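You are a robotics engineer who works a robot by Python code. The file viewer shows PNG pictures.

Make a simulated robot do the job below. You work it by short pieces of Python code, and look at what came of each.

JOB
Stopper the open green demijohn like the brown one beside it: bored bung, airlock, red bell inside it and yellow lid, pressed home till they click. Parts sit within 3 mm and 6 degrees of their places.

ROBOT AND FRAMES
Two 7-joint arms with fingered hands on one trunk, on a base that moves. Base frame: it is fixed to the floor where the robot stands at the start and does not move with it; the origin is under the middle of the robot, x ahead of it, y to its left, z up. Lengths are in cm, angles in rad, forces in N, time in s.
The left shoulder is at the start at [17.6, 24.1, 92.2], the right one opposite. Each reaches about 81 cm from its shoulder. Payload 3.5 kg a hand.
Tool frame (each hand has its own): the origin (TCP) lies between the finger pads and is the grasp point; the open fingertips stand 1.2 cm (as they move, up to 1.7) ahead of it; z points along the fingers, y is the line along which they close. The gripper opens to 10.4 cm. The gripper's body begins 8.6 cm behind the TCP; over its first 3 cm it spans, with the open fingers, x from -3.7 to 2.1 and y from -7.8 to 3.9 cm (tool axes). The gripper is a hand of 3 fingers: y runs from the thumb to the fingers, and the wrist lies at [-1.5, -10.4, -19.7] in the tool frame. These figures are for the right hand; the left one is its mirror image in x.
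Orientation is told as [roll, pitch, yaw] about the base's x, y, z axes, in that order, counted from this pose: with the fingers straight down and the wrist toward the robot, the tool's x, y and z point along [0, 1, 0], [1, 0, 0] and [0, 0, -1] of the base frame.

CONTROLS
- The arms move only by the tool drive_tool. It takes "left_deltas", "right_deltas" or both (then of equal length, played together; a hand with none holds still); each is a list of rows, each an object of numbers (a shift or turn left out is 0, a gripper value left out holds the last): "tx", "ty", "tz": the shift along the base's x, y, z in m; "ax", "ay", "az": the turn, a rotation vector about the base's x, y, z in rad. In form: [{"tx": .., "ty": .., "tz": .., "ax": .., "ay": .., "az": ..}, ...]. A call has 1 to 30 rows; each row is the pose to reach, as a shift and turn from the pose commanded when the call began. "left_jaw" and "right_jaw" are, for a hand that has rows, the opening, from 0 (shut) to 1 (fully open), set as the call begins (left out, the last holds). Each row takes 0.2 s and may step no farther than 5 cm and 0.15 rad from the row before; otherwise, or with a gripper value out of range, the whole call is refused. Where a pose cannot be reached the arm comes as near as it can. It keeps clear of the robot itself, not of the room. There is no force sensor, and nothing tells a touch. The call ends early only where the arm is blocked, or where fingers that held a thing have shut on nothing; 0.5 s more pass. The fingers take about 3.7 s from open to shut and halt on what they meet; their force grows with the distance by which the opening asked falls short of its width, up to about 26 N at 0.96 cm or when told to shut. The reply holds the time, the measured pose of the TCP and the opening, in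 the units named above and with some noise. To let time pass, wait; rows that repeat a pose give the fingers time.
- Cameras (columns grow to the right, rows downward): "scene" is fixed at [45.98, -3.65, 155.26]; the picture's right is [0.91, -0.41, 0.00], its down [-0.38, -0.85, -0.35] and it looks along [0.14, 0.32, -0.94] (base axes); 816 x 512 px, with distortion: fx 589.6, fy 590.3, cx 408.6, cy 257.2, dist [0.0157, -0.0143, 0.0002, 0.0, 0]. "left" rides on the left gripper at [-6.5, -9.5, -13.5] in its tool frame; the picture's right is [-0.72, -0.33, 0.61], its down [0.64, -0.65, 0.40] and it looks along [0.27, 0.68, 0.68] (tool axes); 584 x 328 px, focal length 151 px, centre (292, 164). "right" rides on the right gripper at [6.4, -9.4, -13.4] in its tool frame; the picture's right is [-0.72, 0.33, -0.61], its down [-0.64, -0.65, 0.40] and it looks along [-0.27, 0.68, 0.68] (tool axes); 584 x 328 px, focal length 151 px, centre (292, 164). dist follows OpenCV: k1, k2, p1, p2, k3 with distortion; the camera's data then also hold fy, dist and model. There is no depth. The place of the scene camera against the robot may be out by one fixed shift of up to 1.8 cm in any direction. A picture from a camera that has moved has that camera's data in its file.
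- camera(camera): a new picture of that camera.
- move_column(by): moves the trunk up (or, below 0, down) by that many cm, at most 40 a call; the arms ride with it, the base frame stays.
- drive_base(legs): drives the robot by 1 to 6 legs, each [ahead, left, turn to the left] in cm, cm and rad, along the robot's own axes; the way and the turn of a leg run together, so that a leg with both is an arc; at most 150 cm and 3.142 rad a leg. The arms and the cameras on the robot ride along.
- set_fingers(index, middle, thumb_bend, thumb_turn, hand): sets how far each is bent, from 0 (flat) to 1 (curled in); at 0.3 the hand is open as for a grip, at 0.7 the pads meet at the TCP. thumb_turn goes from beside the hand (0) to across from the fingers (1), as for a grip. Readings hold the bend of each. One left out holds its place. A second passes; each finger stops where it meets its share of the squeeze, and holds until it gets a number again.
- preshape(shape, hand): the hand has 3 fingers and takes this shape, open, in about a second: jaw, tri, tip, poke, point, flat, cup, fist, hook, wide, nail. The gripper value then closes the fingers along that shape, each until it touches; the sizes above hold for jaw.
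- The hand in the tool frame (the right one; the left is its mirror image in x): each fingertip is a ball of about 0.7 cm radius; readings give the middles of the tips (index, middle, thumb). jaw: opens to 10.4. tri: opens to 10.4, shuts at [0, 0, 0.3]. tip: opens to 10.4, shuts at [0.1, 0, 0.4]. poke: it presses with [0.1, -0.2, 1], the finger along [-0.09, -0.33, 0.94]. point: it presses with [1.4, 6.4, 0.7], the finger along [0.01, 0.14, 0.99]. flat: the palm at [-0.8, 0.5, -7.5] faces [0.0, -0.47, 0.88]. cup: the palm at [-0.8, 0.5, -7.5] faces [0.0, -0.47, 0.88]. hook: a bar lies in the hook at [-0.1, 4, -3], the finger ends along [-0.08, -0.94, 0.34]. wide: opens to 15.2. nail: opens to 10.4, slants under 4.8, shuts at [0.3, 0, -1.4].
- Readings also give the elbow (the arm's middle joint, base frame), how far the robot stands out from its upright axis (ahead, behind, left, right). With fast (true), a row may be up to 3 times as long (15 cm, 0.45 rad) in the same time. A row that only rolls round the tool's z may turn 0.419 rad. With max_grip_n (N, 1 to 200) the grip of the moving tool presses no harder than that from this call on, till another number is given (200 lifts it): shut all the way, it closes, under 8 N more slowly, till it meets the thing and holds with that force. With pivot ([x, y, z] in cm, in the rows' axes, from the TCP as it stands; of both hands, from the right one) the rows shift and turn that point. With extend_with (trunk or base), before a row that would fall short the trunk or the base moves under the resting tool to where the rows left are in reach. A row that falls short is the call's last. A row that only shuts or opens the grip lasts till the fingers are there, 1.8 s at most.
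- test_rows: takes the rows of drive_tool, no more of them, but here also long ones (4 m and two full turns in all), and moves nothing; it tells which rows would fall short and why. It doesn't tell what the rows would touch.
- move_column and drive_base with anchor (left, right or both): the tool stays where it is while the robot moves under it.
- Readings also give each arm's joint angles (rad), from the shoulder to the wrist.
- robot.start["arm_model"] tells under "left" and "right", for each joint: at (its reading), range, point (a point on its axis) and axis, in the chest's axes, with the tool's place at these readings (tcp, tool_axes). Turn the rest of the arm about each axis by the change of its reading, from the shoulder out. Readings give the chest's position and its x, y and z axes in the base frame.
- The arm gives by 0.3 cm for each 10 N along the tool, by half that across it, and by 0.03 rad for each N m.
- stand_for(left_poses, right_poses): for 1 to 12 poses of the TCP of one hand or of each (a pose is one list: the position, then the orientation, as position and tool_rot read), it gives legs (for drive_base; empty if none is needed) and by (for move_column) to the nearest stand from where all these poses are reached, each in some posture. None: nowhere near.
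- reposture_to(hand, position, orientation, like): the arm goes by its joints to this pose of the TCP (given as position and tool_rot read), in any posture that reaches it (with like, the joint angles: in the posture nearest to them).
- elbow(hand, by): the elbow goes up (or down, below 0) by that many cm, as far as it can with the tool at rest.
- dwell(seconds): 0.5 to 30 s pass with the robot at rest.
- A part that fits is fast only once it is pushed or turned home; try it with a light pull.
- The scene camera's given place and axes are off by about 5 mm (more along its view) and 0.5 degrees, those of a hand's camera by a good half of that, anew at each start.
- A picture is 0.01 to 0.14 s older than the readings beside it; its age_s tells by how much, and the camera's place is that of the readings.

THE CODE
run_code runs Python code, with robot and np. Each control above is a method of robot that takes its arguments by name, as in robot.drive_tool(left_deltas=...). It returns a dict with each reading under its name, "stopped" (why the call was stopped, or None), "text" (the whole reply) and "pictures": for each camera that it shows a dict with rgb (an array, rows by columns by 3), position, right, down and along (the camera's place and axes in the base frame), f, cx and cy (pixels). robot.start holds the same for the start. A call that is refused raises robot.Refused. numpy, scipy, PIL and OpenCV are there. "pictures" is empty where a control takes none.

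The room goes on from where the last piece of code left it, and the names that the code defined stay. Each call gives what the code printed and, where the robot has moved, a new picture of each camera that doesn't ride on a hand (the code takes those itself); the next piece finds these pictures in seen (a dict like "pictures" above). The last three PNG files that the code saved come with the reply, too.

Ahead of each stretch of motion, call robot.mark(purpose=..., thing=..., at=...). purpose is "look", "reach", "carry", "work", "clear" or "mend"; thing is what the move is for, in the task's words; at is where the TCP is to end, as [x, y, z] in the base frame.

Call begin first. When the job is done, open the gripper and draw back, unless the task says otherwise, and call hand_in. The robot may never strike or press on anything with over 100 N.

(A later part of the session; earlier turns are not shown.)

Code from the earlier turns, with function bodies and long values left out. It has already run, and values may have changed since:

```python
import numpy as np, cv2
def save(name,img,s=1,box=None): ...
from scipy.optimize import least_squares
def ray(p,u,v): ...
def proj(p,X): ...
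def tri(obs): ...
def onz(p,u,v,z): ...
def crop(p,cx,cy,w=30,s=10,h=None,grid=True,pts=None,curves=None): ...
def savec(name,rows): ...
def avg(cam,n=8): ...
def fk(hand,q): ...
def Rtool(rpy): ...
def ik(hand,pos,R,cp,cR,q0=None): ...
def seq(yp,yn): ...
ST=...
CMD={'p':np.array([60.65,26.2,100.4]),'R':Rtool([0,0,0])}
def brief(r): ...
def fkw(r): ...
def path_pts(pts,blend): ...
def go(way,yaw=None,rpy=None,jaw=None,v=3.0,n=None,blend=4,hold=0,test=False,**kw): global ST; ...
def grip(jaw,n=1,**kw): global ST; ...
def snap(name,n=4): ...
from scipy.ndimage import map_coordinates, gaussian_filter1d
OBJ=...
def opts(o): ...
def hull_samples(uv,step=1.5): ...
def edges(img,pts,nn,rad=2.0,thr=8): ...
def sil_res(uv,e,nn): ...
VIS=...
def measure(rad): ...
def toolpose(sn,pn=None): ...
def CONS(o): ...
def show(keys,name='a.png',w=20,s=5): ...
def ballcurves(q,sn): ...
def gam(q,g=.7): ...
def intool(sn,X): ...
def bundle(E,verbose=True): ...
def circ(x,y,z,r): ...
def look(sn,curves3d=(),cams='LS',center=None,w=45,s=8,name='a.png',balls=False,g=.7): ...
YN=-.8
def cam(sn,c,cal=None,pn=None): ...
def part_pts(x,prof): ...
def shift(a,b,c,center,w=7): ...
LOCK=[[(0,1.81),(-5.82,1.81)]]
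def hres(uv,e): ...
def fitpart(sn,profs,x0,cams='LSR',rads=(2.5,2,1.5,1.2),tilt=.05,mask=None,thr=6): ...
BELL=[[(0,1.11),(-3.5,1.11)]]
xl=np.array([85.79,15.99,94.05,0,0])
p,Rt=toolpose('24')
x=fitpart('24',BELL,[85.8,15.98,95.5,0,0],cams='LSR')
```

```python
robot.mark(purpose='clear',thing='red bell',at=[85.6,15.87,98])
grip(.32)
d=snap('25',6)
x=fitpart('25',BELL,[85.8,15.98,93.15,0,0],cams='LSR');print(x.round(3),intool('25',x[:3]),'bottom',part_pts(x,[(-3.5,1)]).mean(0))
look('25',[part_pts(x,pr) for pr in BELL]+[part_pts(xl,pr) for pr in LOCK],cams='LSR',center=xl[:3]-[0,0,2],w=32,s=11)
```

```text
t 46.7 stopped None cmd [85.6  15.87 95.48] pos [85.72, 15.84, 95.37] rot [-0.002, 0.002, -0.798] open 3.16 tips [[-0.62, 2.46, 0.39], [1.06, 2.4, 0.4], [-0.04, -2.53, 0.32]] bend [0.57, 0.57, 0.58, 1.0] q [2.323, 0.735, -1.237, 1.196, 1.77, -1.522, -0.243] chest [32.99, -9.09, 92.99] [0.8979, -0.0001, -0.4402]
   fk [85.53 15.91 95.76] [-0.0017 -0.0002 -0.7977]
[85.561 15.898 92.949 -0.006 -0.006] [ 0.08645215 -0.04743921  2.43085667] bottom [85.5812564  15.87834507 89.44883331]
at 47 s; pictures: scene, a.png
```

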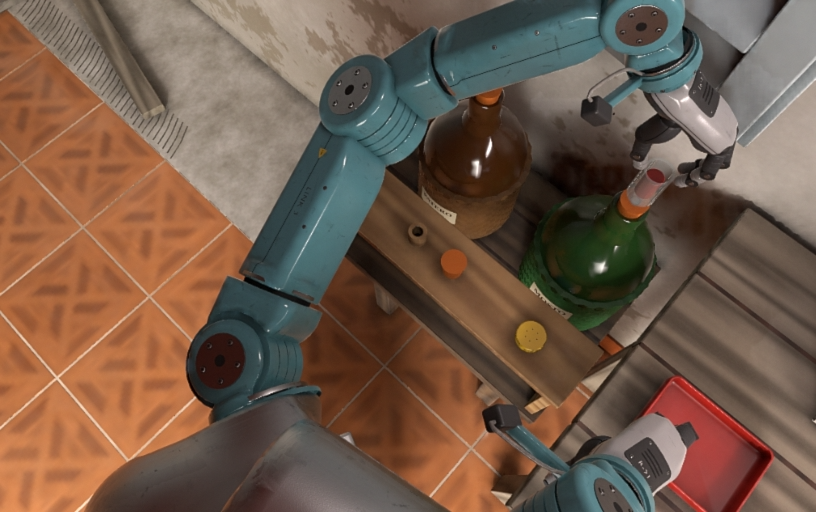

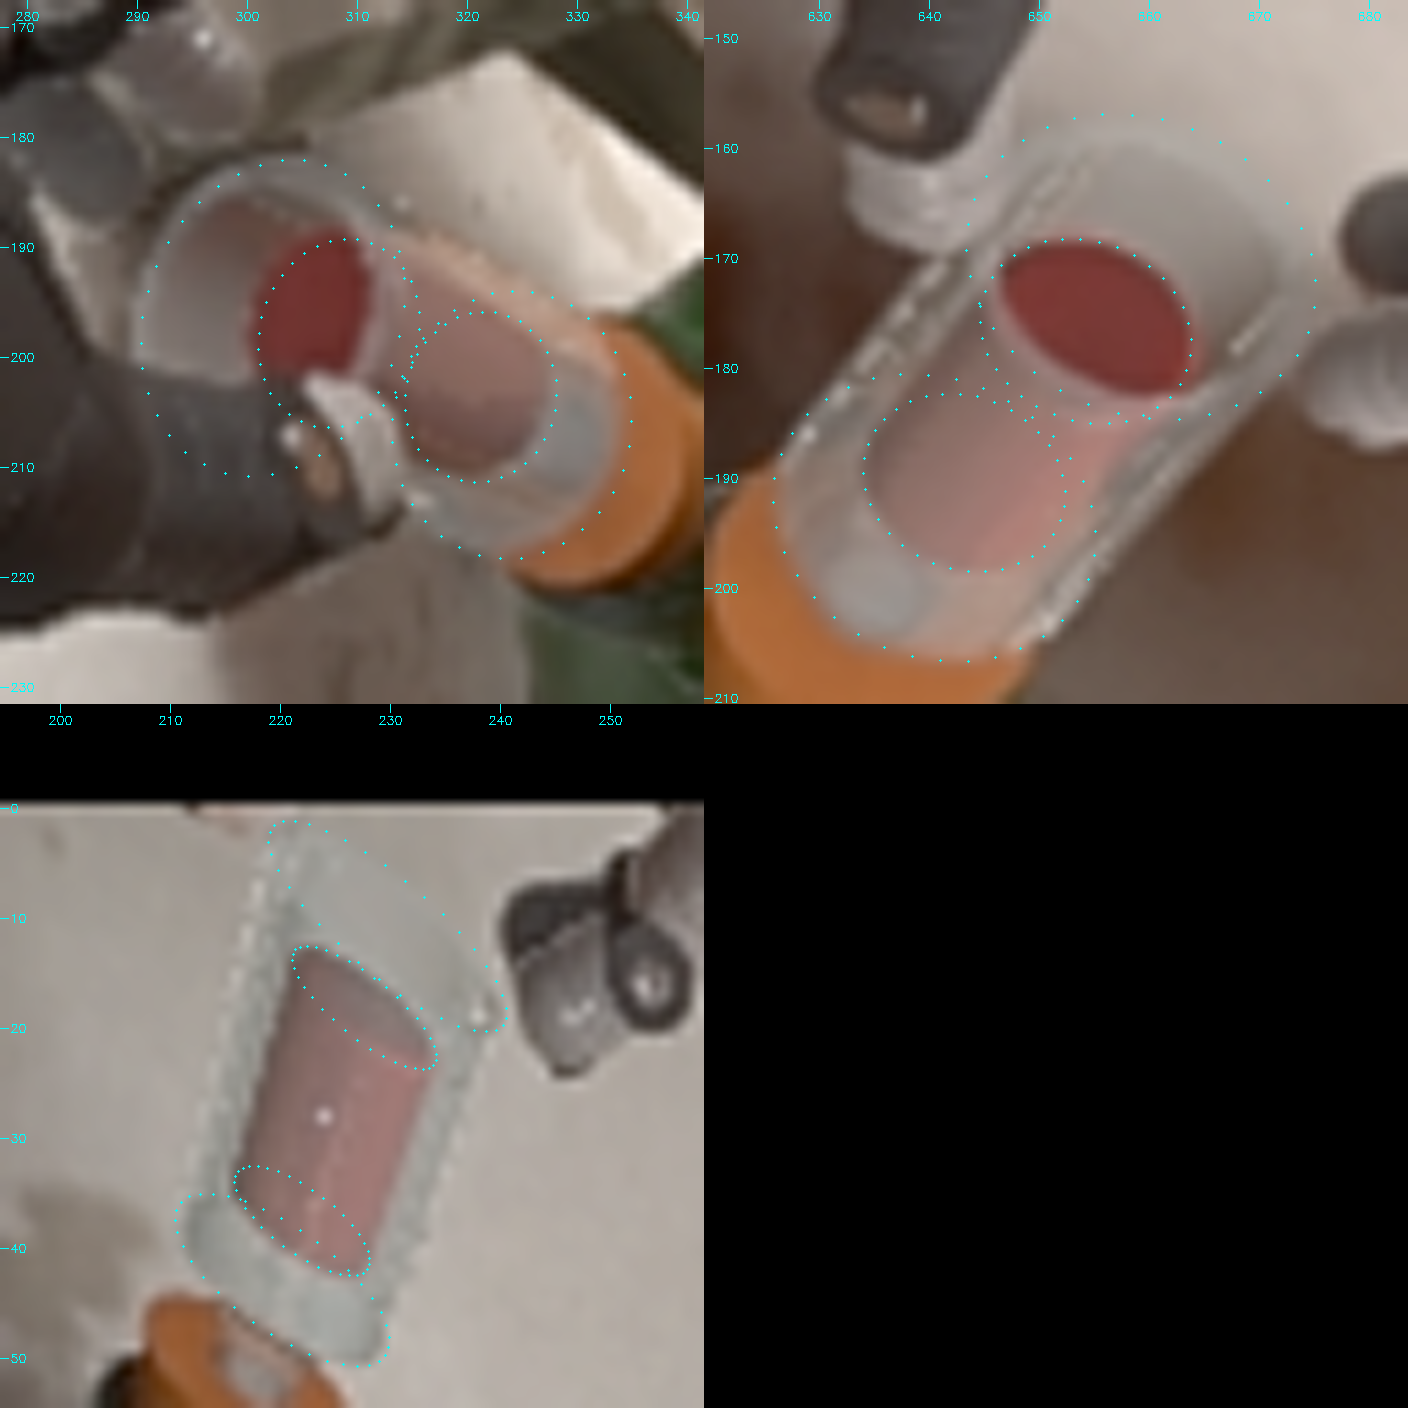

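```python
d=snap('25',16)
def rect(sn,c,ax,z0=86,z1=96,half=2.6,res=.02):
    q=cam(sn,c);v=np.array(ax[:2])-q['position'][:2];v/=np.linalg.norm(v);lat=np.array([v[1],-v[0]])
    s=np.arange(-half,half+1e-6,res);z=np.arange(z1,z0,-res)
    S_,Z_=np.meshgrid(s,z);X=np.stack([ax[0]+S_*lat[0],ax[1]+S_*lat[1],Z_],-1).reshape(-1,3);uv=proj(q,X)
    im=cv2.remap(q['rgb'].astype(np.float32),uv[:,0].reshape(S_.shape).astype(np.float32),uv[:,1].reshape(S_.shape).astype(np.float32),cv2.INTER_CUBIC)
    return im,s,z,lat
def rectshow(items,name='a.png',z0=83,z1=98,res=.016):
    row=[]
    for sn,c,ax in items:
        im,s,z,lat=rect(sn,c,ax,z0,z1,res=res);print(sn,c,'lat',lat.round(2))
        im=np.clip((im-20)*1.5,0,255).astype(np.uint8).copy()
        for r_ in [-1.8,-1.1,0,1.1,1.8]:
            j=int(np.argmin(abs(s-r_)));im[::6,j]=(0,255,255)
        for zz in range(z0+1,z1):
            j=int(np.argmin(abs(z-zz)));im[j,::6]=(0,255,255);cv2.putText(im,str(zz),(0,j),0,.4,(0,255,255),1)
        row.append(im)
    savec(name,[row])
AX=[85.79,15.99]
rectshow([('25','L',AX),('25','S',AX),('25','R',AX),('3','L',OBJ['blid'][:2]),('0','S',OBJ['blid'][:2])])
```

```text
25 L lat [-0.19 -0.98]
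25 S lat [ 0.41 -0.91]
25 R lat [ 0.49 -0.87]
3 L lat [ 0.17 -0.99]
0 S lat [ 0.8 -0.6]
at 47 s; pictures: a.png
```

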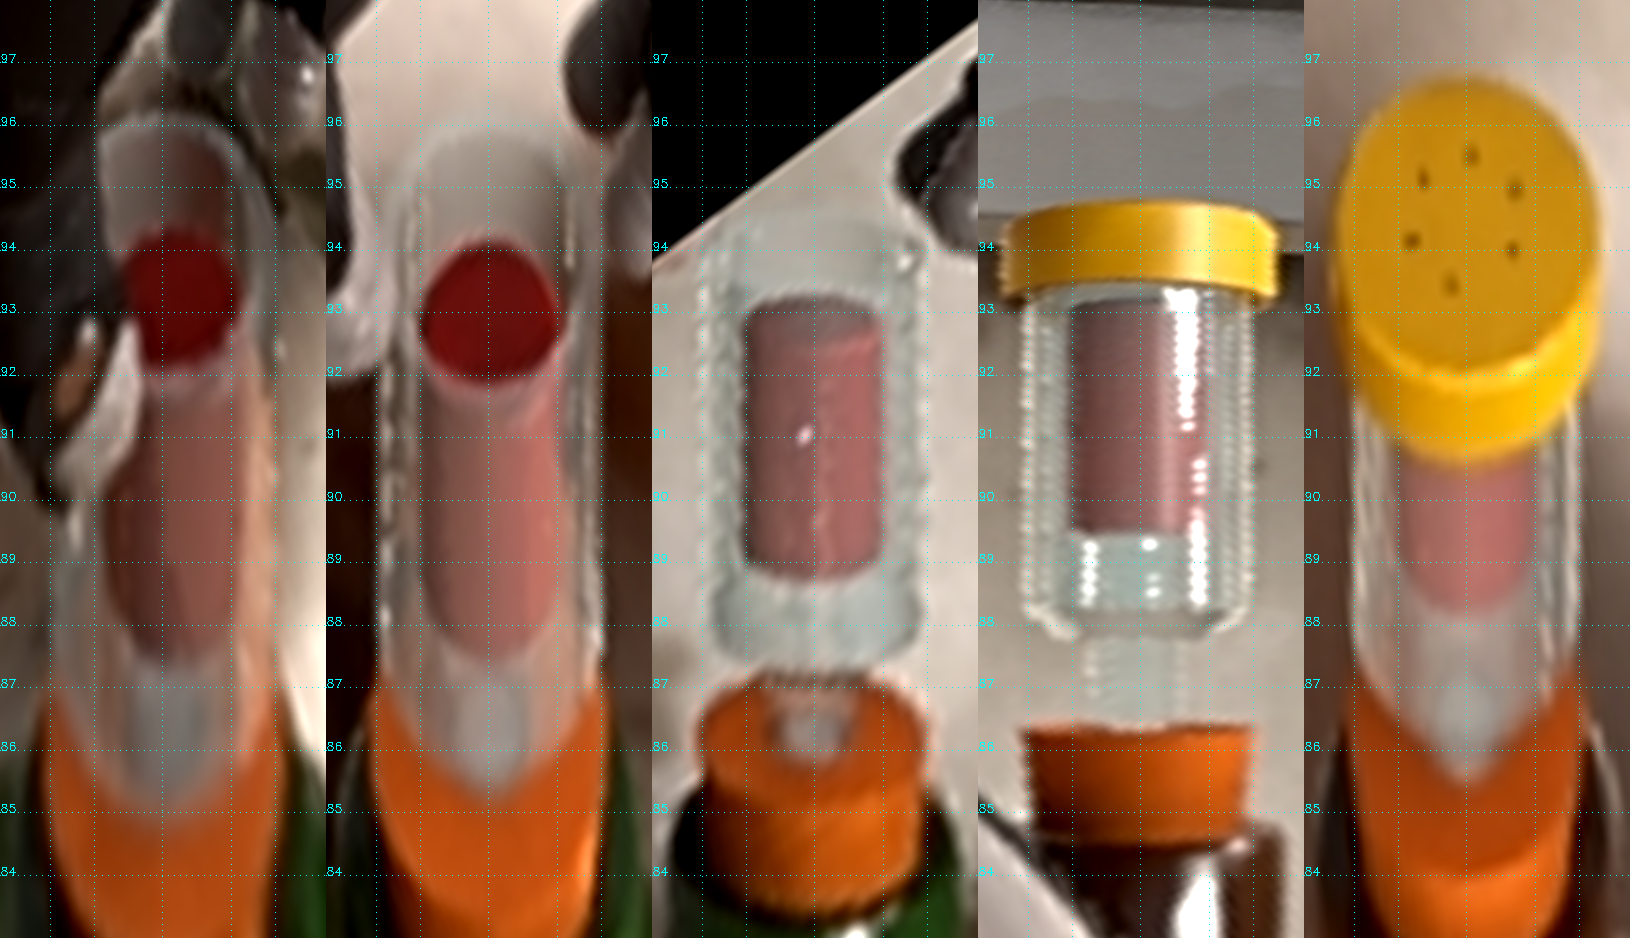

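```python
VIS[('25','L')]=['lid']
for rad in [2.5,1.5]:
    E=measure(rad);bundle(E,False)
def prof(sn,c,ax,za,zb):
    im,s,z,lat=rect(sn,c,ax,za,zb,res=.01);return s,im.mean(0),lat
def vprof(sn,c,ax,z0=83,z1=98,off=0):
    im,s,z,lat=rect(sn,c,ax,z0,z1,res=.01);return z,im[:,abs(s-off)<.25].mean(1)
def edge1(s,pf,a,b,chroma=False):
    if chroma: pf=(pf[:,0]-pf[:,1])[:,None]
    g=np.linalg.norm(gaussian_filter1d(pf,4,axis=0,order=1),axis=1);k=(s>a)&(s<b);return s[k][g[k].argmax()]
for c in 'LSR':
    za,zb={'L':(88.9,89.6),'S':(89.3,91),'R':(89.8,92)}[c]
    s,pf,lat=prof('25',c,AX,za,zb)
    for ch in (False,True):
        l,r_=edge1(s,pf,-1.35,-.7,ch),edge1(s,pf,.8,1.45,ch);print(c,'bell',ch,round(l,2),round(r_,2),round((l+r_)/2,3))
    s,pf,lat=prof('25',c,AX,85.9,86.5)
    for ch in (False,True):
        l,r_=edge1(s,pf,-2.2,-1.5,ch),edge1(s,pf,1.5,2.2,ch);print(c,'bung',ch,round(l,2),round(r_,2),round((l+r_)/2,3))
def zc(sn,c,ax,zapp,r):  # real z of a rim point r toward (+) the camera
    q=cam(sn,c);D=np.linalg.norm(np.array(ax)-q['position'][:2]);t=(q['position'][2]-zapp)/D;return round(zapp+r*t,2),round(t,2)
for sn,c,ax,off,its in [('25','L',AX,.15,[('bell bot',87,87.8,1.11),('bell top',94,94.7,-1.08),('cup bot',84.4,85.1,1.81)]),
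 ('25','S',AX,0,[('bell bot',87,87.8,1.11),('bell top',93.9,94.6,-1.08),('cup bot',85,85.7,1.81)]),
 ('25','R',AX,0,[('bell bot',88.3,89,1.11),('bell top',93,93.7,-1.08),('cup bot',87,87.6,1.81)]),
 ('3','L',OBJ['blid'][:2],-.35,[('bell bot',89.1,89.8,1.05),('bell top',92.9,93.35,1.05),('bung top',86,86.7,-1.86)]),
 ('0','S',OBJ['blid'][:2],0,[('bell bot',87.7,88.5,1.11)])]:
    z,pf=vprof(sn,c,ax,off=off)
    print(sn,c,[(n_,zc(sn,c,ax,edge1(z,pf,a,b),r_)) for n_,a,b,r_ in its])
```

```text
L bell False -1.03 1.2 0.085
L bell True -0.99 1.45 0.23
L bung False -2.16 2.09 -0.035
L bung True -2.02 1.88 -0.07
S bell False -1.1 1.41 0.155
S bell True -1.2 1.21 0.005
S bung False -1.85 1.92 0.035
S bung True -1.86 1.91 0.025
R bell False -1.15 1.11 -0.02
R bell True -1.11 1.1 -0.005
R bung False -1.87 1.8 -0.035
R bung True -1.83 1.77 -0.03
25 L [('bell bot', (np.float64(89.33), np.float64(1.84))), ('bell top', (np.float64(92.93), np.float64(1.25))), ('cup bot', (np.float64(88.52), np.float64(2.05)))]
25 S [('bell bot', (np.float64(89.07), np.float64(1.51))), ('bell top', (np.float64(92.62), np.float64(1.36))), ('cup bot', (np.float64(88.23), np.float64(1.55)))]
25 R [('bell bot', (np.float64(89.25), np.float64(0.53))), ('bell top', (np.float64(92.83), np.float64(0.4))), ('cup bot', (np.float64(88.24), np.float64(0.57)))]
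3 L [('bell bot', (np.float64(89.42), np.float64(-0.05))), ('bell top', (np.float64(93.06), np.float64(-0.17))), ('bung top', (np.float64(86.2), np.float64(0.06)))]
0 S [('bell bot', (np.float64(89.57), np.float64(1.28)))]
at 47 s; pictures: none, as the robot has not moved
```

```python
def arcfit(sn,c,ax,z,r,a0,a1,side=1,rad=1.6,lum=True):
    # near (side=1) or far (-1) arc, angles |a| in a0..a1 deg; returns z, lateral offset
    q=cam(sn,c);v=np.array(ax[:2])-q['position'][:2];v/=np.linalg.norm(v);lat=np.array([v[1],-v[0]])
    a=np.radians(np.r_[-np.linspace(a0,a1,14),np.linspace(a0,a1,14)]);x=np.array([z,0.])
    def P_(x,da=0):
        xy=np.array(ax[:2])-side*r*np.cos(a+da)[:,None]*v+(r*np.sin(a+da)+x[1])[:,None]*lat
        return proj(q,np.c_[xy,np.full(len(a),x[0])])
    img=q['rgb']
    if lum: img=np.repeat((img@[.299,.587,.114])[...,None],3,2)
    for it in range(3):
        p=P_(x);t=P_(x,.01)-p;t/=np.linalg.norm(t,axis=1)[:,None];nn=np.c_[t[:,1],-t[:,0]]
        ds=[];idx=[]
        for i in range(len(a)):
            e,n2,g=edges(img,p[i:i+1],nn[i:i+1],rad,3)
            if len(e): ds.append(e[0]);idx.append(i)
        ds=np.array(ds)
        if len(idx)<4: return None
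        s=least_squares(lambda y:((P_(y)[idx]-ds)*nn[idx]).sum(1),x,loss='cauchy',f_scale=.25);x=s.x
    return x.round(2).tolist(),len(idx),round(float(np.median(abs(s.fun))),2)
BX=OBJ['blid'][:2]
for lum in (True,False):
  print('lum',lum)
  for sn,c,ax in [('0','S',BX),('20','S',BX),('14','S',BX),('25','S',AX),('25','R',AX),('25','L',AX)]:
    g=ax is AX
    print(sn,c,'bell',arcfit(sn,c,ax,89.2 if g else 89.5,1.11,3,65,lum=lum),'cup',arcfit(sn,c,ax,88.3,1.81,25,60,lum=lum),'bungtop',arcfit(sn,c,ax,86.4,1.86,3,60,lum=lum),'neck',arcfit(sn,c,ax,84.8,1.7,3,50,lum=lum))
rectshow([('20','S',AX),('25','S',AX),('20','S',BX),('3','L',BX),('4','L',BX)],z0=82,z1=97)
```

```text
lum True
0 S bell ([89.57, -0.02], 27, 0.09) cup ([88.45, -0.05], 28, 0.08) bungtop ([86.48, -0.07], 21, 0.19) neck ([84.73, 0.01], 23, 0.01)
20 S bell ([89.57, -0.02], 27, 0.1) cup ([88.46, -0.06], 28, 0.08) bungtop ([86.48, -0.05], 21, 0.11) neck ([84.72, 0.01], 25, 0.02)
14 S bell ([89.57, -0.02], 27, 0.1) cup ([88.45, -0.05], 28, 0.1) bungtop ([86.48, -0.05], 24, 0.18) neck ([84.73, 0.01], 25, 0.01)
25 S bell ([89.05, 0.03], 28, 0.08) cup ([88.23, 0.03], 28, 0.09) bungtop ([86.24, -0.03], 20, 0.07) neck ([84.53, 0.05], 28, 0.1)
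25 R bell ([89.24, -0.04], 28, 0.01) cup ([88.18, -0.01], 23, 0.09) bungtop ([86.22, -0.07], 24, 0.12) neck ([84.55, -0.06], 26, 0.0)
25 L bell ([89.31, 0.12], 27, 0.09) cup ([88.52, -0.02], 26, 0.12) bungtop ([86.49, -0.12], 26, 0.1) neck ([84.81, -0.03], 24, 0.09)
lum False
0 S bell ([89.57, -0.02], 28, 0.0) cup ([88.45, -0.05], 28, 0.07) bungtop ([86.49, -0.04], 20, 0.12) neck ([84.73, 0.01], 23, 0.01)
20 S bell ([89.57, -0.03], 27, 0.09) cup ([88.46, -0.05], 28, 0.08) bungtop ([86.49, -0.05], 20, 0.1) neck ([84.73, 0.01], 25, 0.0)
14 S bell ([89.58, -0.03], 27, 0.01) cup ([88.44, -0.04], 28, 0.09) bungtop ([86.48, -0.05], 24, 0.15) neck ([84.73, 0.01], 25, 0.03)
25 S bell ([89.05, 0.03], 28, 0.08) cup ([88.24, 0.03], 28, 0.09) bungtop ([86.24, -0.03], 20, 0.07) neck ([84.52, 0.04], 28, 0.1)
25 R bell ([89.24, -0.04], 28, 0.01) cup ([88.18, -0.01], 23, 0.09) bungtop ([86.22, -0.07], 23, 0.11) neck ([84.55, -0.06], 28, 0.05)
25 L bell ([89.31, 0.12], 27, 0.09) cup ([88.52, -0.03], 26, 0.1) bungtop ([86.48, -0.11], 26, 0.05) neck ([84.8, -0.03], 24, 0.09)
20 S lat [ 0.41 -0.91]
25 S lat [ 0.41 -0.91]
20 S lat [ 0.8 -0.6]
3 L lat [ 0.17 -0.99]
4 L lat [ 0.17 -0.98]
at 47 s; pictures: a.png
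```

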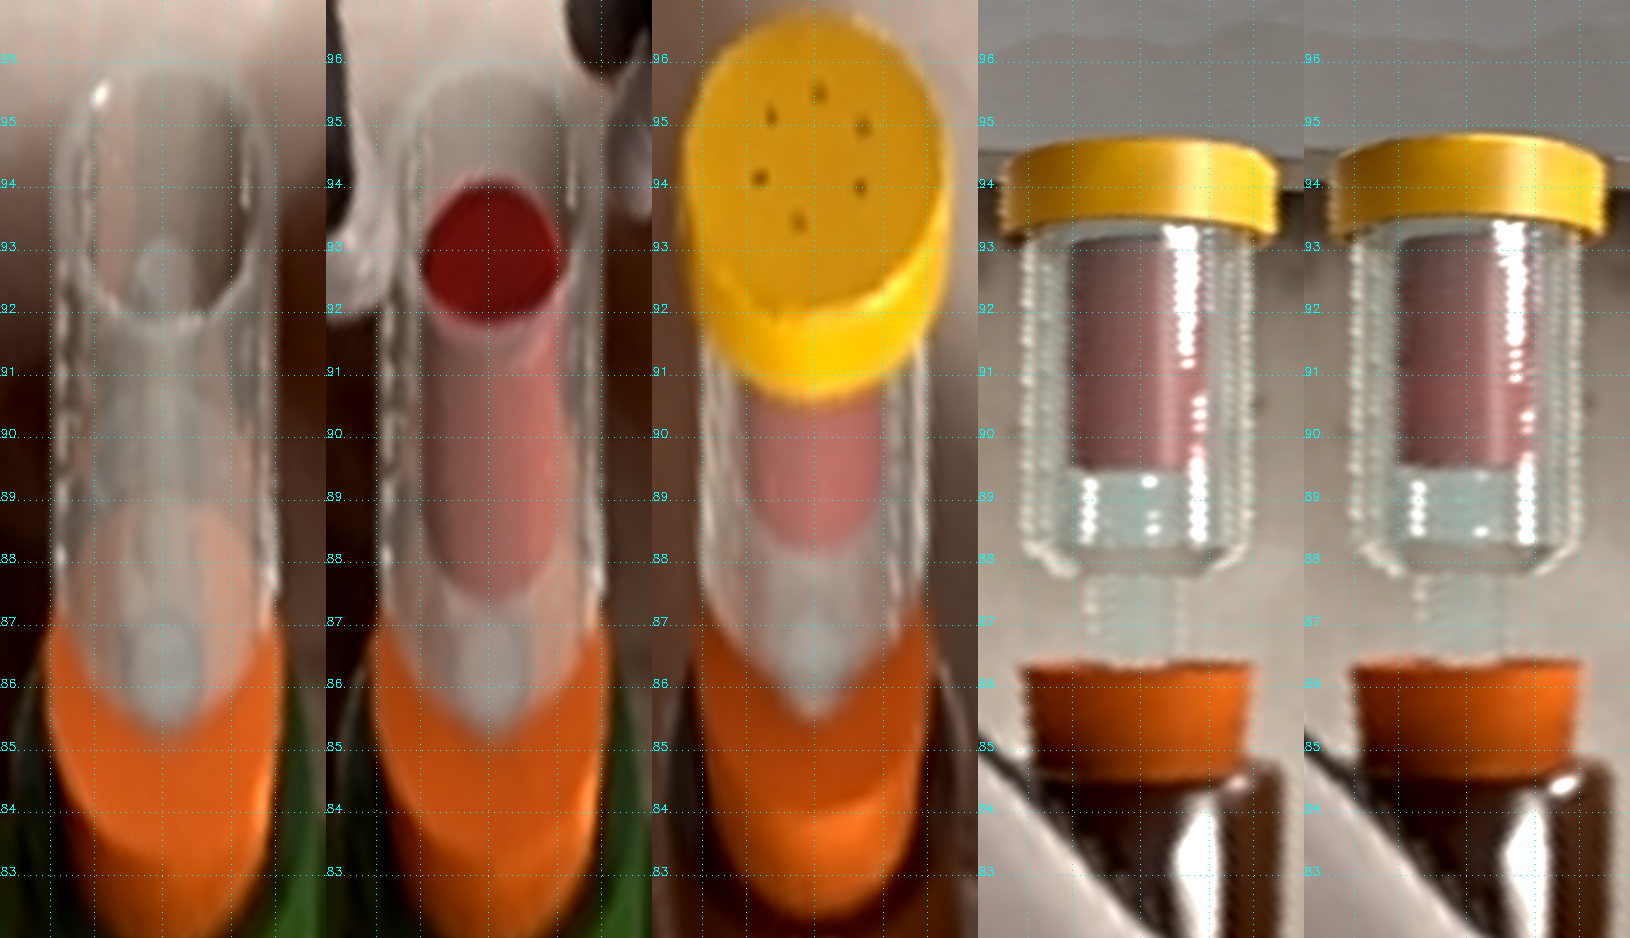

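```python
tgt=np.r_[OBJ['lid'][:2],75.5]-Rtool([0,0,YN])@[.22,0.1,0]+[.03,0,0]
robot.mark(purpose='reach',thing='yellow lid',at=[float(tgt[0]),float(tgt[1]),72.2])
way=[[84.6,15.2,97.3],[76,10.5,95],[tgt[0],tgt[1],81],tgt]
go(way,blend=4,test=True)
go(way,blend=4,jaw=.6)
d=snap('26',6)
VIS[('26','L')]=['lid','solid']
for rad in [2.5,1.5]:
    E=measure(rad);bundle(E,rad==1.5)
print(intool('26',OBJ['lid'][:3]))
look('26',[opts(OBJ['lid'])],cams='LSR',center=OBJ['lid'][:3]+[0,0,1.5],w=40,s=9,balls=True)
```

```text
every row is in reach
left fingertips at the last pose, as now bent (base frame): [[70.5, 5.5, 75.1], [71.7, 6.7, 75.1], [67.5, 9.5, 75.2]]
t 49.3 stopped None cmd [69.3   7.66 75.5 ] pos [69.44, 7.6, 75.48] rot [-0.001, -0.001, -0.801] open 6.26 tips [[-0.62, 3.86, 0.38], [1.13, 3.89, 0.38], [-0.02, -3.87, 0.31]] bend [0.46, 0.46, 0.47, 1.0] q [1.993, 1.117, -1.415, 2.313, 1.381, -1.082, 0.452] chest [32.88, -9.06, 93.11] [0.8989, 0.0, -0.4381]
   fk [69.35  7.62 75.56] [-0.0018  0.0009 -0.8008]
Traceback (most recent call last):
  File "code41", line 10, in <module>
    E=measure(rad);bundle(E,rad==1.5)
  File "code10", line 45, in measure
    e,n2,g=edges(q['rgb'],pts,nn,min(rad,1.5) if nme=='bore' else rad)
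           ~~~~~^^^^^^^^^^^^^^^^^^^^^^^^^^^^^^^^^^^^^^^^^^^^^^^^^^^^^^
  File "code10", line 30, in edges
    pr=np.stack([map_coordinates(sub[...,k],[xy[...,1]-y0,xy[...,0]-x0],order=3,mode='nearest') for k in range(3)],-1)
                 ~~~~~~~~~~~~~~~^^^^^^^^^^^^^^^^^^^^^^^^^^^^^^^^^^^^^^^^^^^^^^^^^^^^^^^^^^^^^^^
ValueError: can't extend empty axis 0 using modes other than 'constant' or 'empty'
at 49 s; pictures: scene
```

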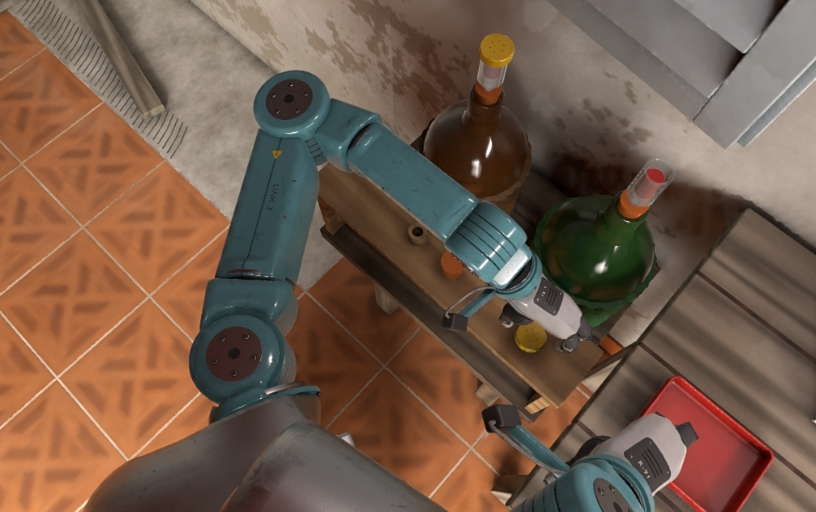

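```python
VIS[('26','L')]=['lid']
for rad in [2.5,1.5]:
    E=measure(rad);bundle(E,rad==1.5)
print(intool('26',OBJ['lid'][:3]),ST['left_elbow'])
look('26',[opts(OBJ['lid'])],cams='LSR',center=OBJ['lid'][:3]+[0,0,1.5],w=40,s=9,balls=True);save('l.png',d['L']['rgb'],2)
```

```text
S [-1.0482 -0.5462  1.1508 -0.0033  0.0057  0.0036] [0.2109 0.2503 0.158  0.003  0.0026 0.0019]
L [-0.1397  0.0597 -0.4728  0.0002 -0.0003  0.0027] [0.0664 0.0676 0.1023 0.0019 0.0022 0.0016]
R [-0.0088  0.1786 -0.6853 -0.0039 -0.0049 -0.0003] [0.1229 0.1368 0.1551 0.0029 0.0026 0.0024]
pp [-0.3409 -0.4624] [0.2434 0.2489]
('0', 'L') [ 0.0127 -0.0199  0.0598 -0.0001 -0.0002  0.0002] tool-cmd [-0.1  -0.03 -0.14]
('1', 'L') [ 0.056  -0.0406 -0.0263  0.0002  0.0005 -0.0004] tool-cmd [-0.04 -0.07 -0.27]
('2', 'L') [-0.0082 -0.0356  0.0507  0.0001 -0.0005 -0.0003] tool-cmd [-0.08 -0.13 -0.17]
('3', 'L') [ 0.0058  0.0453 -0.0074 -0.0001  0.      0.0005] tool-cmd [-0.02 -0.07 -0.05]
('5', 'L') [-0.0061  0.0445 -0.0319 -0.0002  0.0002  0.0003] tool-cmd [-0.09  0.13 -0.11]
('11', 'L') [-0.0118 -0.041  -0.0497  0.0006 -0.0001 -0.0004] tool-cmd [-0.07 -0.08 -0.28]
('15', 'L') [ 0.002  -0.0142 -0.0041  0.0001  0.     -0.0001] tool-cmd [ 0.04 -0.01 -0.08]
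('10', 'L') [-0.0355 -0.0413 -0.0044  0.0002 -0.0001 -0.0002] tool-cmd [-0.06  0.   -0.1 ]
('20', 'L') [ 0.0396 -0.0221  0.0128  0.0001  0.0003  0.0001] tool-cmd [-0.01  0.06 -0.08]
('23', 'L') [-0.0386  0.015   0.0146 -0.0001 -0.0003  0.0002] tool-cmd [ 0.01  0.01 -0.25]
('25', 'L') [-0.0035  0.0464 -0.0364 -0.0003  0.0002  0.0003] tool-cmd [-0.09 -0.01 -0.1 ]
('26', 'L') [-0.0065  0.0508  0.0401 -0.0002 -0.      0.    ] tool-cmd [-0.07 -0.06 -0.06]
bell [54.18 42.37 74.35  1.11 70.84  1.11] [0.09 0.08 0.11 0.02 0.11 0.01]
bung [58.44 36.21 74.49  1.88 70.84  1.4 ] [0.08 0.07 0.11 0.01 0.11 0.02]
solid [63.74 21.6  74.49  1.88 70.84  1.4 ] [0.08 0.06 0.11 0.01 0.11 0.02]
lid [69.47  7.73 72.07  2.09 70.84  2.07] [0.08 0.06 0.11 0.01 0.11 0.01]
bore [58.45 36.2  74.49  0.62 74.49  0.62] [0.08 0.07 0.11 0.03 0.11 0.02]
neck [85.71 15.91 84.76  1.71 84.76  1.71] [0.12 0.07 0.14 0.02 0.14 0.03]
blid [76.56 39.09 94.45  2.11 93.24  2.11] [0.09 0.08 0.11 0.02 0.11 0.02]
lock [61.12 28.36 80.61  1.81 74.8   1.81] [0.08 0.06 0.11 0.02 0.13 0.02]
[0.272682   0.07533599 3.37028301] [50.5, 40.77, 92.26]
at 49 s; pictures: a.png, l.png
```

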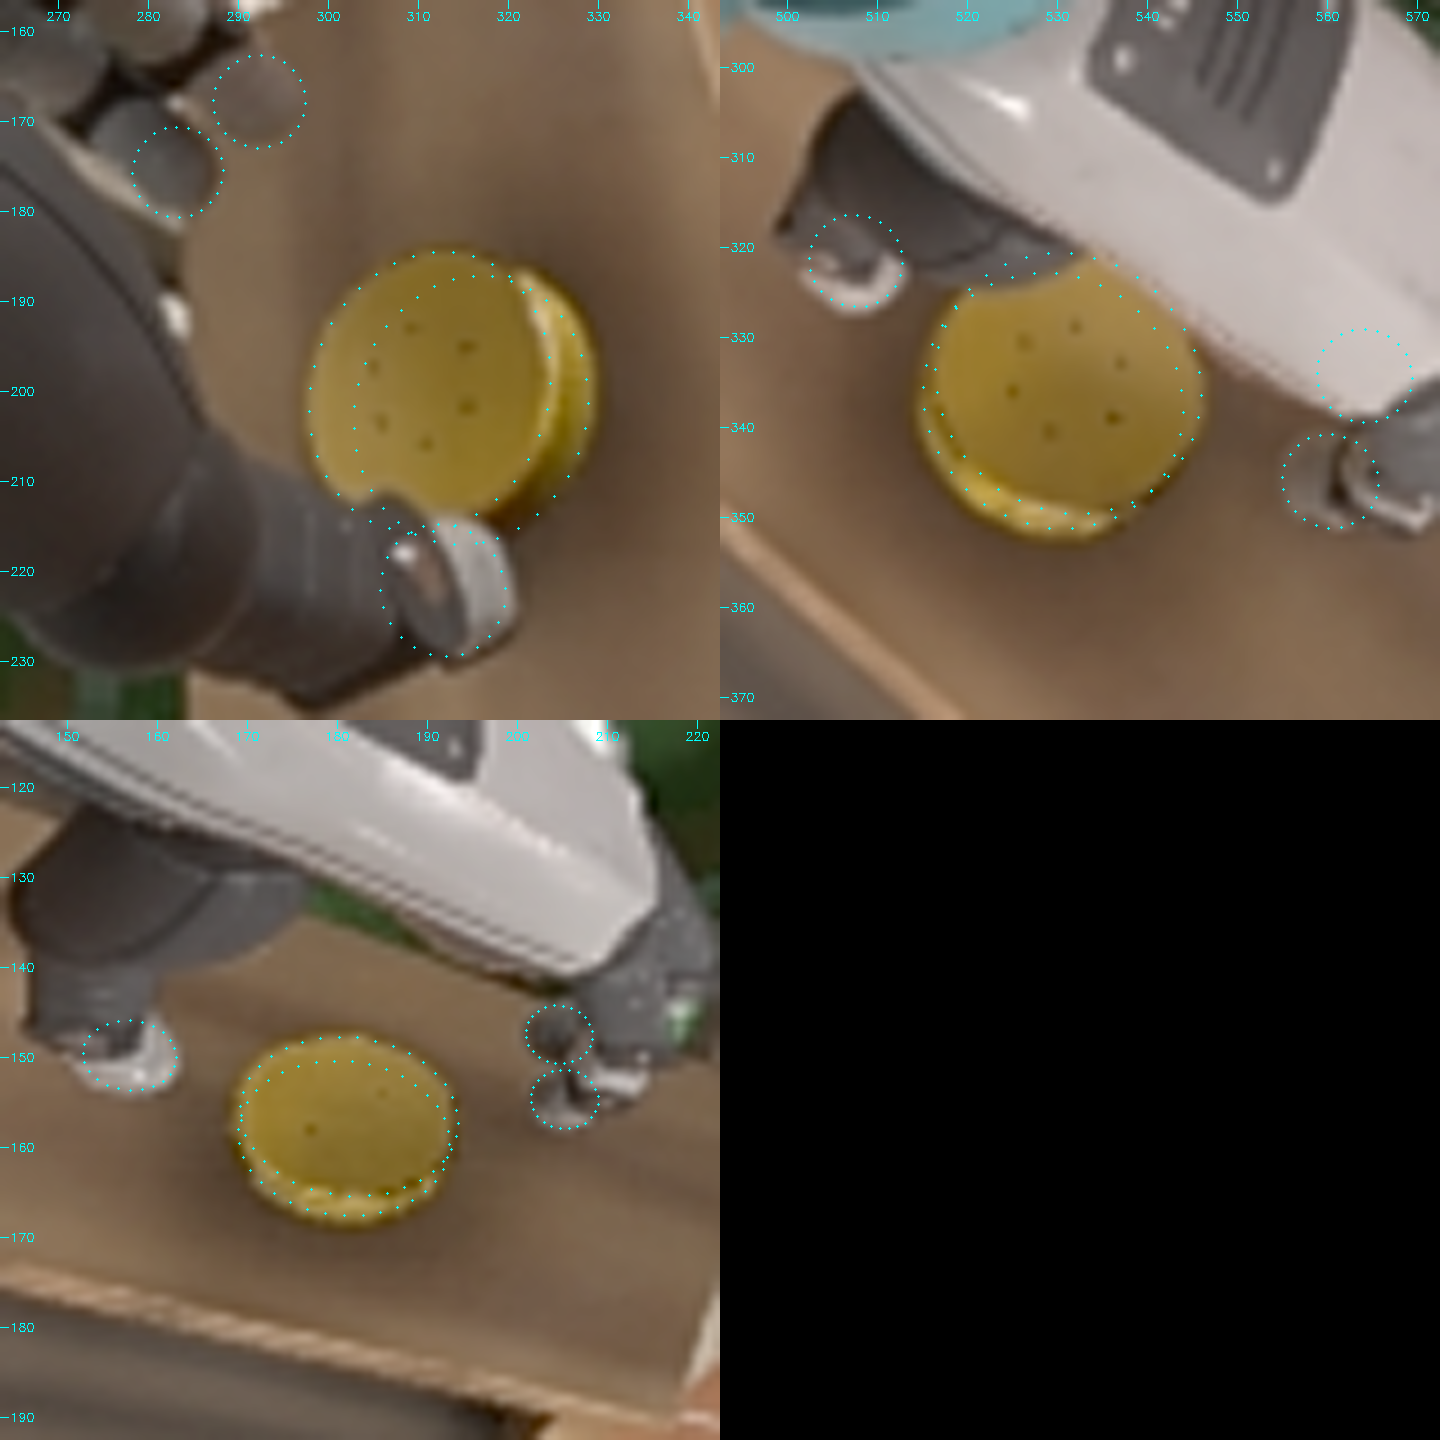

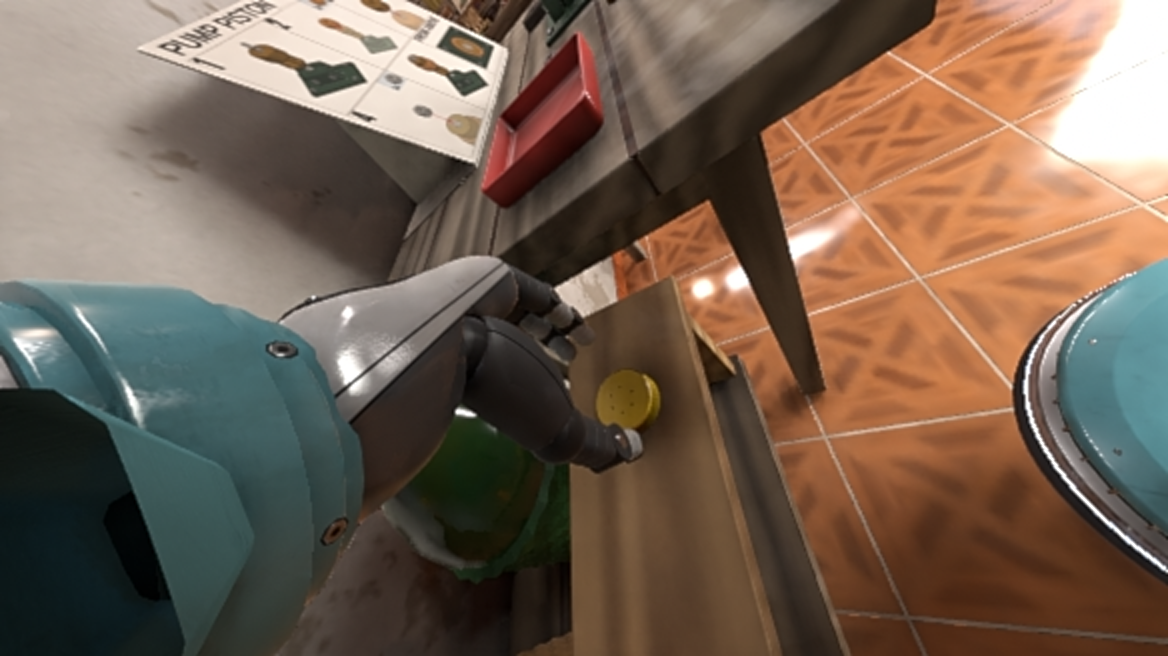

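```python
go([[tgt[0]+.02,tgt[1]+.04,72.08]],n=5)
d=snap('27')
grip(0,max_grip_n=14)
d=snap('28')
LID=[[(0,2.08),(-.1,2.14),(-1.28,2.14)]]
for sn in ['27','28']:
    x=fitpart(sn,LID,[*OBJ['lid'][:3],0,0],cams='LSR');print(x.round(3),intool(sn,x[:3]))
look('28',[opts(OBJ['lid'])],cams='LSR',center=OBJ['lid'][:3],w=36,s=10)
```

```text
t 50.5 stopped None cmd [69.32  7.7  72.08] pos [69.28, 7.59, 72.16] rot [-0.001, -0.001, -0.801] open 6.21 tips [[-0.62, 3.86, 0.38], [1.07, 3.8, 0.44], [-0.02, -3.87, 0.31]] bend [0.46, 0.46, 0.47, 1.0] q [1.908, 1.122, -1.454, 2.321, 1.267, -1.023, 0.468] chest [32.89, -9.05, 93.1] [0.8989, 0.0, -0.4382]
   fk [69.34  7.6  72.16] [-0.0009  0.0001 -0.7996]
t 52.6 stopped None cmd [69.32  7.7  72.08] pos [69.31, 7.58, 72.18] rot [-0.001, -0.002, -0.799] open 3.49 tips [[-0.72, 2.11, 0.38], [1.11, 2.27, 0.4], [-0.04, -2.76, 0.26]] bend [0.58, 0.58, 0.55, 1.0] q [1.906, 1.124, -1.452, 2.321, 1.267, -1.021, 0.469] chest [32.89, -9.06, 93.09] [0.8988, 0.0, -0.4384]
   fk [69.36  7.62 72.17] [-0.0028 -0.002  -0.7973]
[69.433  7.742 72.203 -0.004  0.036] [ 0.19309279  0.04612264 -0.20948899]
[69.237  7.935 72.189 -0.016  0.03 ] [ 0.18550161 -0.25786595 -0.17412261]
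at 53 s; pictures: scene, a.png
```

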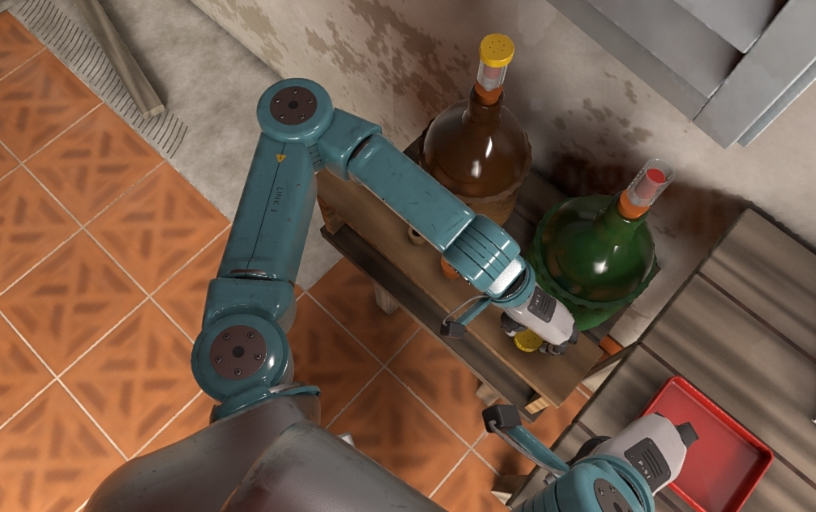

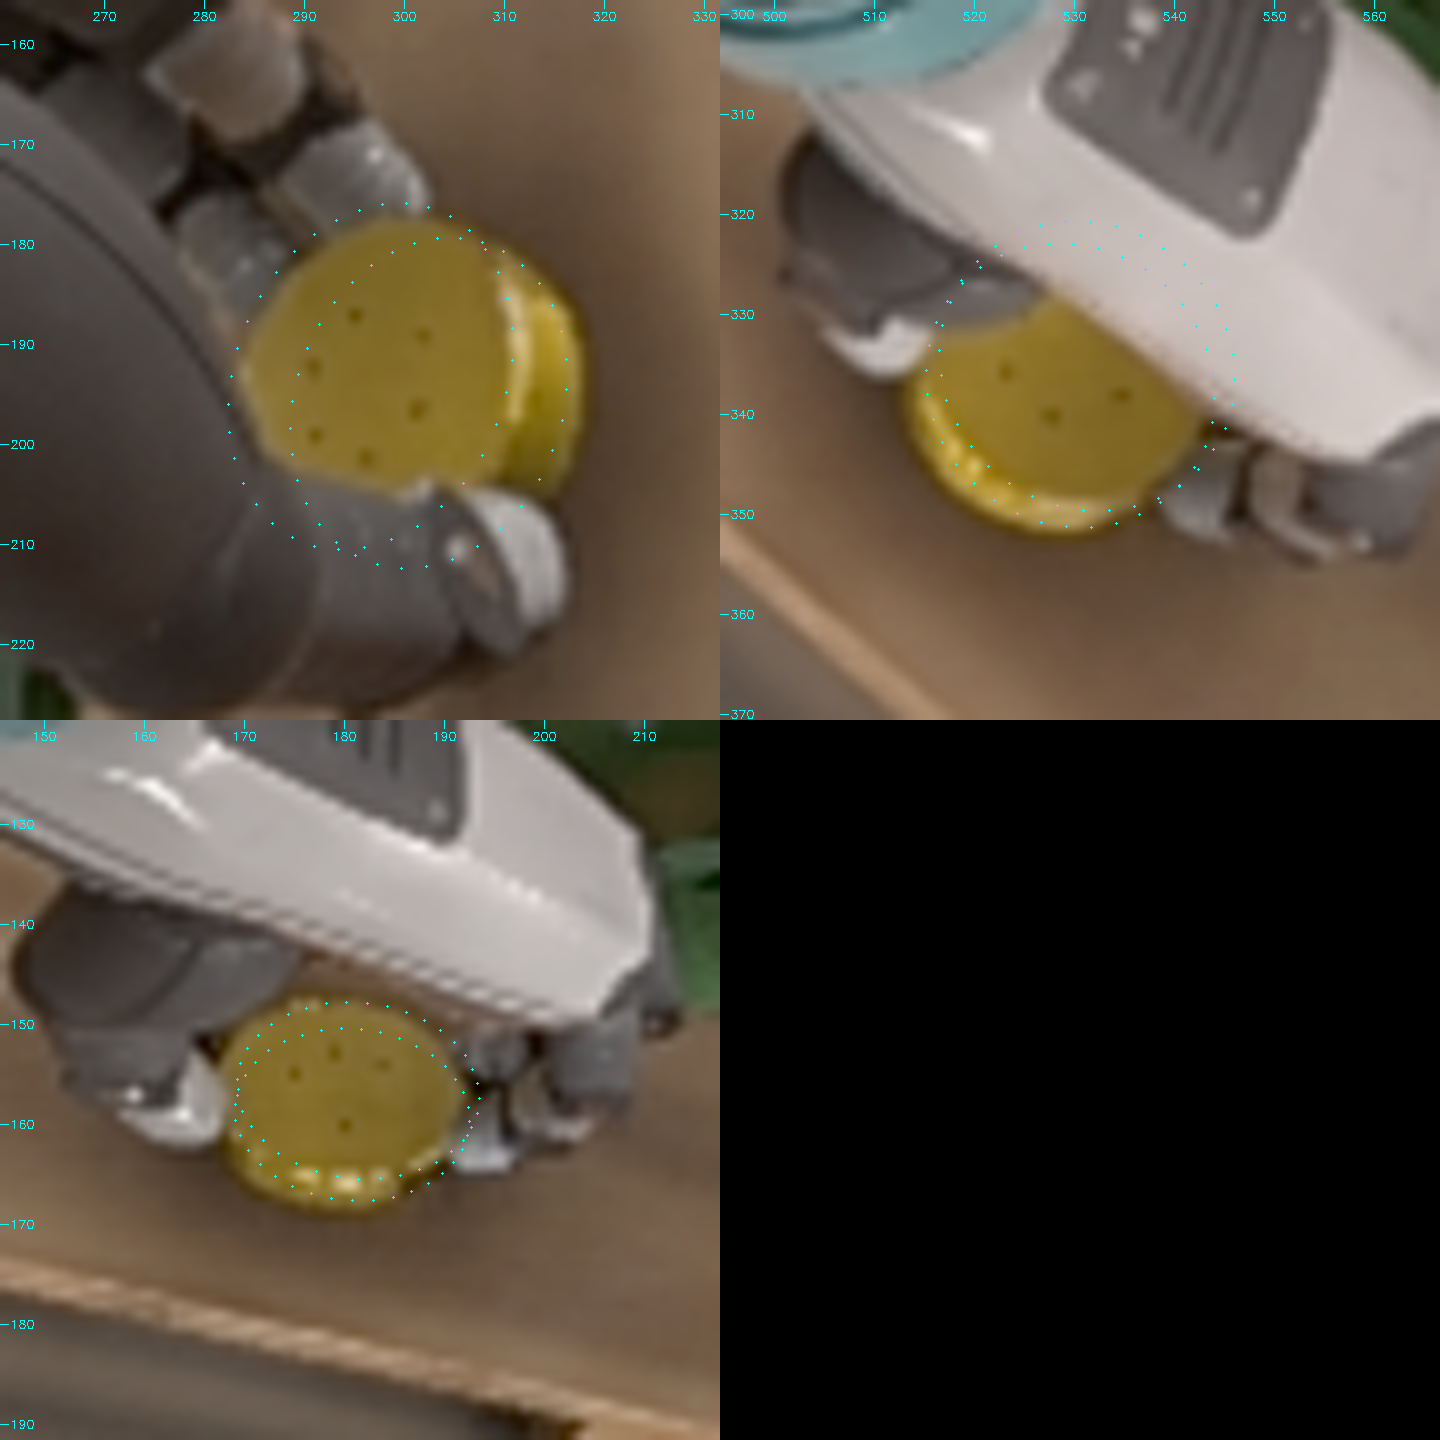

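```python
robot.mark(purpose='carry',thing='yellow lid',at=[85.77,15.68,94.3])
way=[[69.32,7.7,80],[77,11,99],[85.77,15.68,99.5],[85.77,15.68,96.25]]
go(way,blend=4,max_grip_n=22)
d=snap('29',10)
p,Rt=toolpose('29');print(p)
x=fitpart('29',LID,[*(p+Rt@[.19,-.2,-.15]),0,0],cams='LSR');print(x.round(3),intool('29',x[:3]))
look('29',[part_pts(x,pr) for pr in LID]+[part_pts(xl,pr) for pr in LOCK],cams='LSR',center=xl[:3]-[0,0,.5],w=34,s=10)
rectshow([('29','L',AX),('29','S',AX),('29','R',AX)],name='b.png',z0=84,z1=100)
```

```text
t 55.9 stopped None cmd [85.77 15.68 96.25] pos [85.72, 15.68, 96.11] rot [-0.001, 0.001, -0.801] open 3.09 tips [[-0.76, 2.12, 0.48], [1.17, 2.22, 0.42], [-0.23, -2.81, 0.33]] bend [0.59, 0.59, 0.55, 1.0] q [2.32, 0.714, -1.223, 1.168, 1.758, -1.534, -0.25] chest [32.87, -8.94, 93.25] [0.8995, -0.0001, -0.4368]
   fk [85.86 15.7  95.95] [-0.003   0.0023 -0.7983]
[85.72417114 15.68194723 95.90086223]
[85.632 15.92  95.928 -0.014  0.037] [ 0.09931443 -0.23473449 -0.02726081]
29 L lat [-0.19 -0.98]
29 S lat [ 0.41 -0.91]
29 R lat [ 0.49 -0.87]
at 56 s; pictures: scene, a.png, b.png
```

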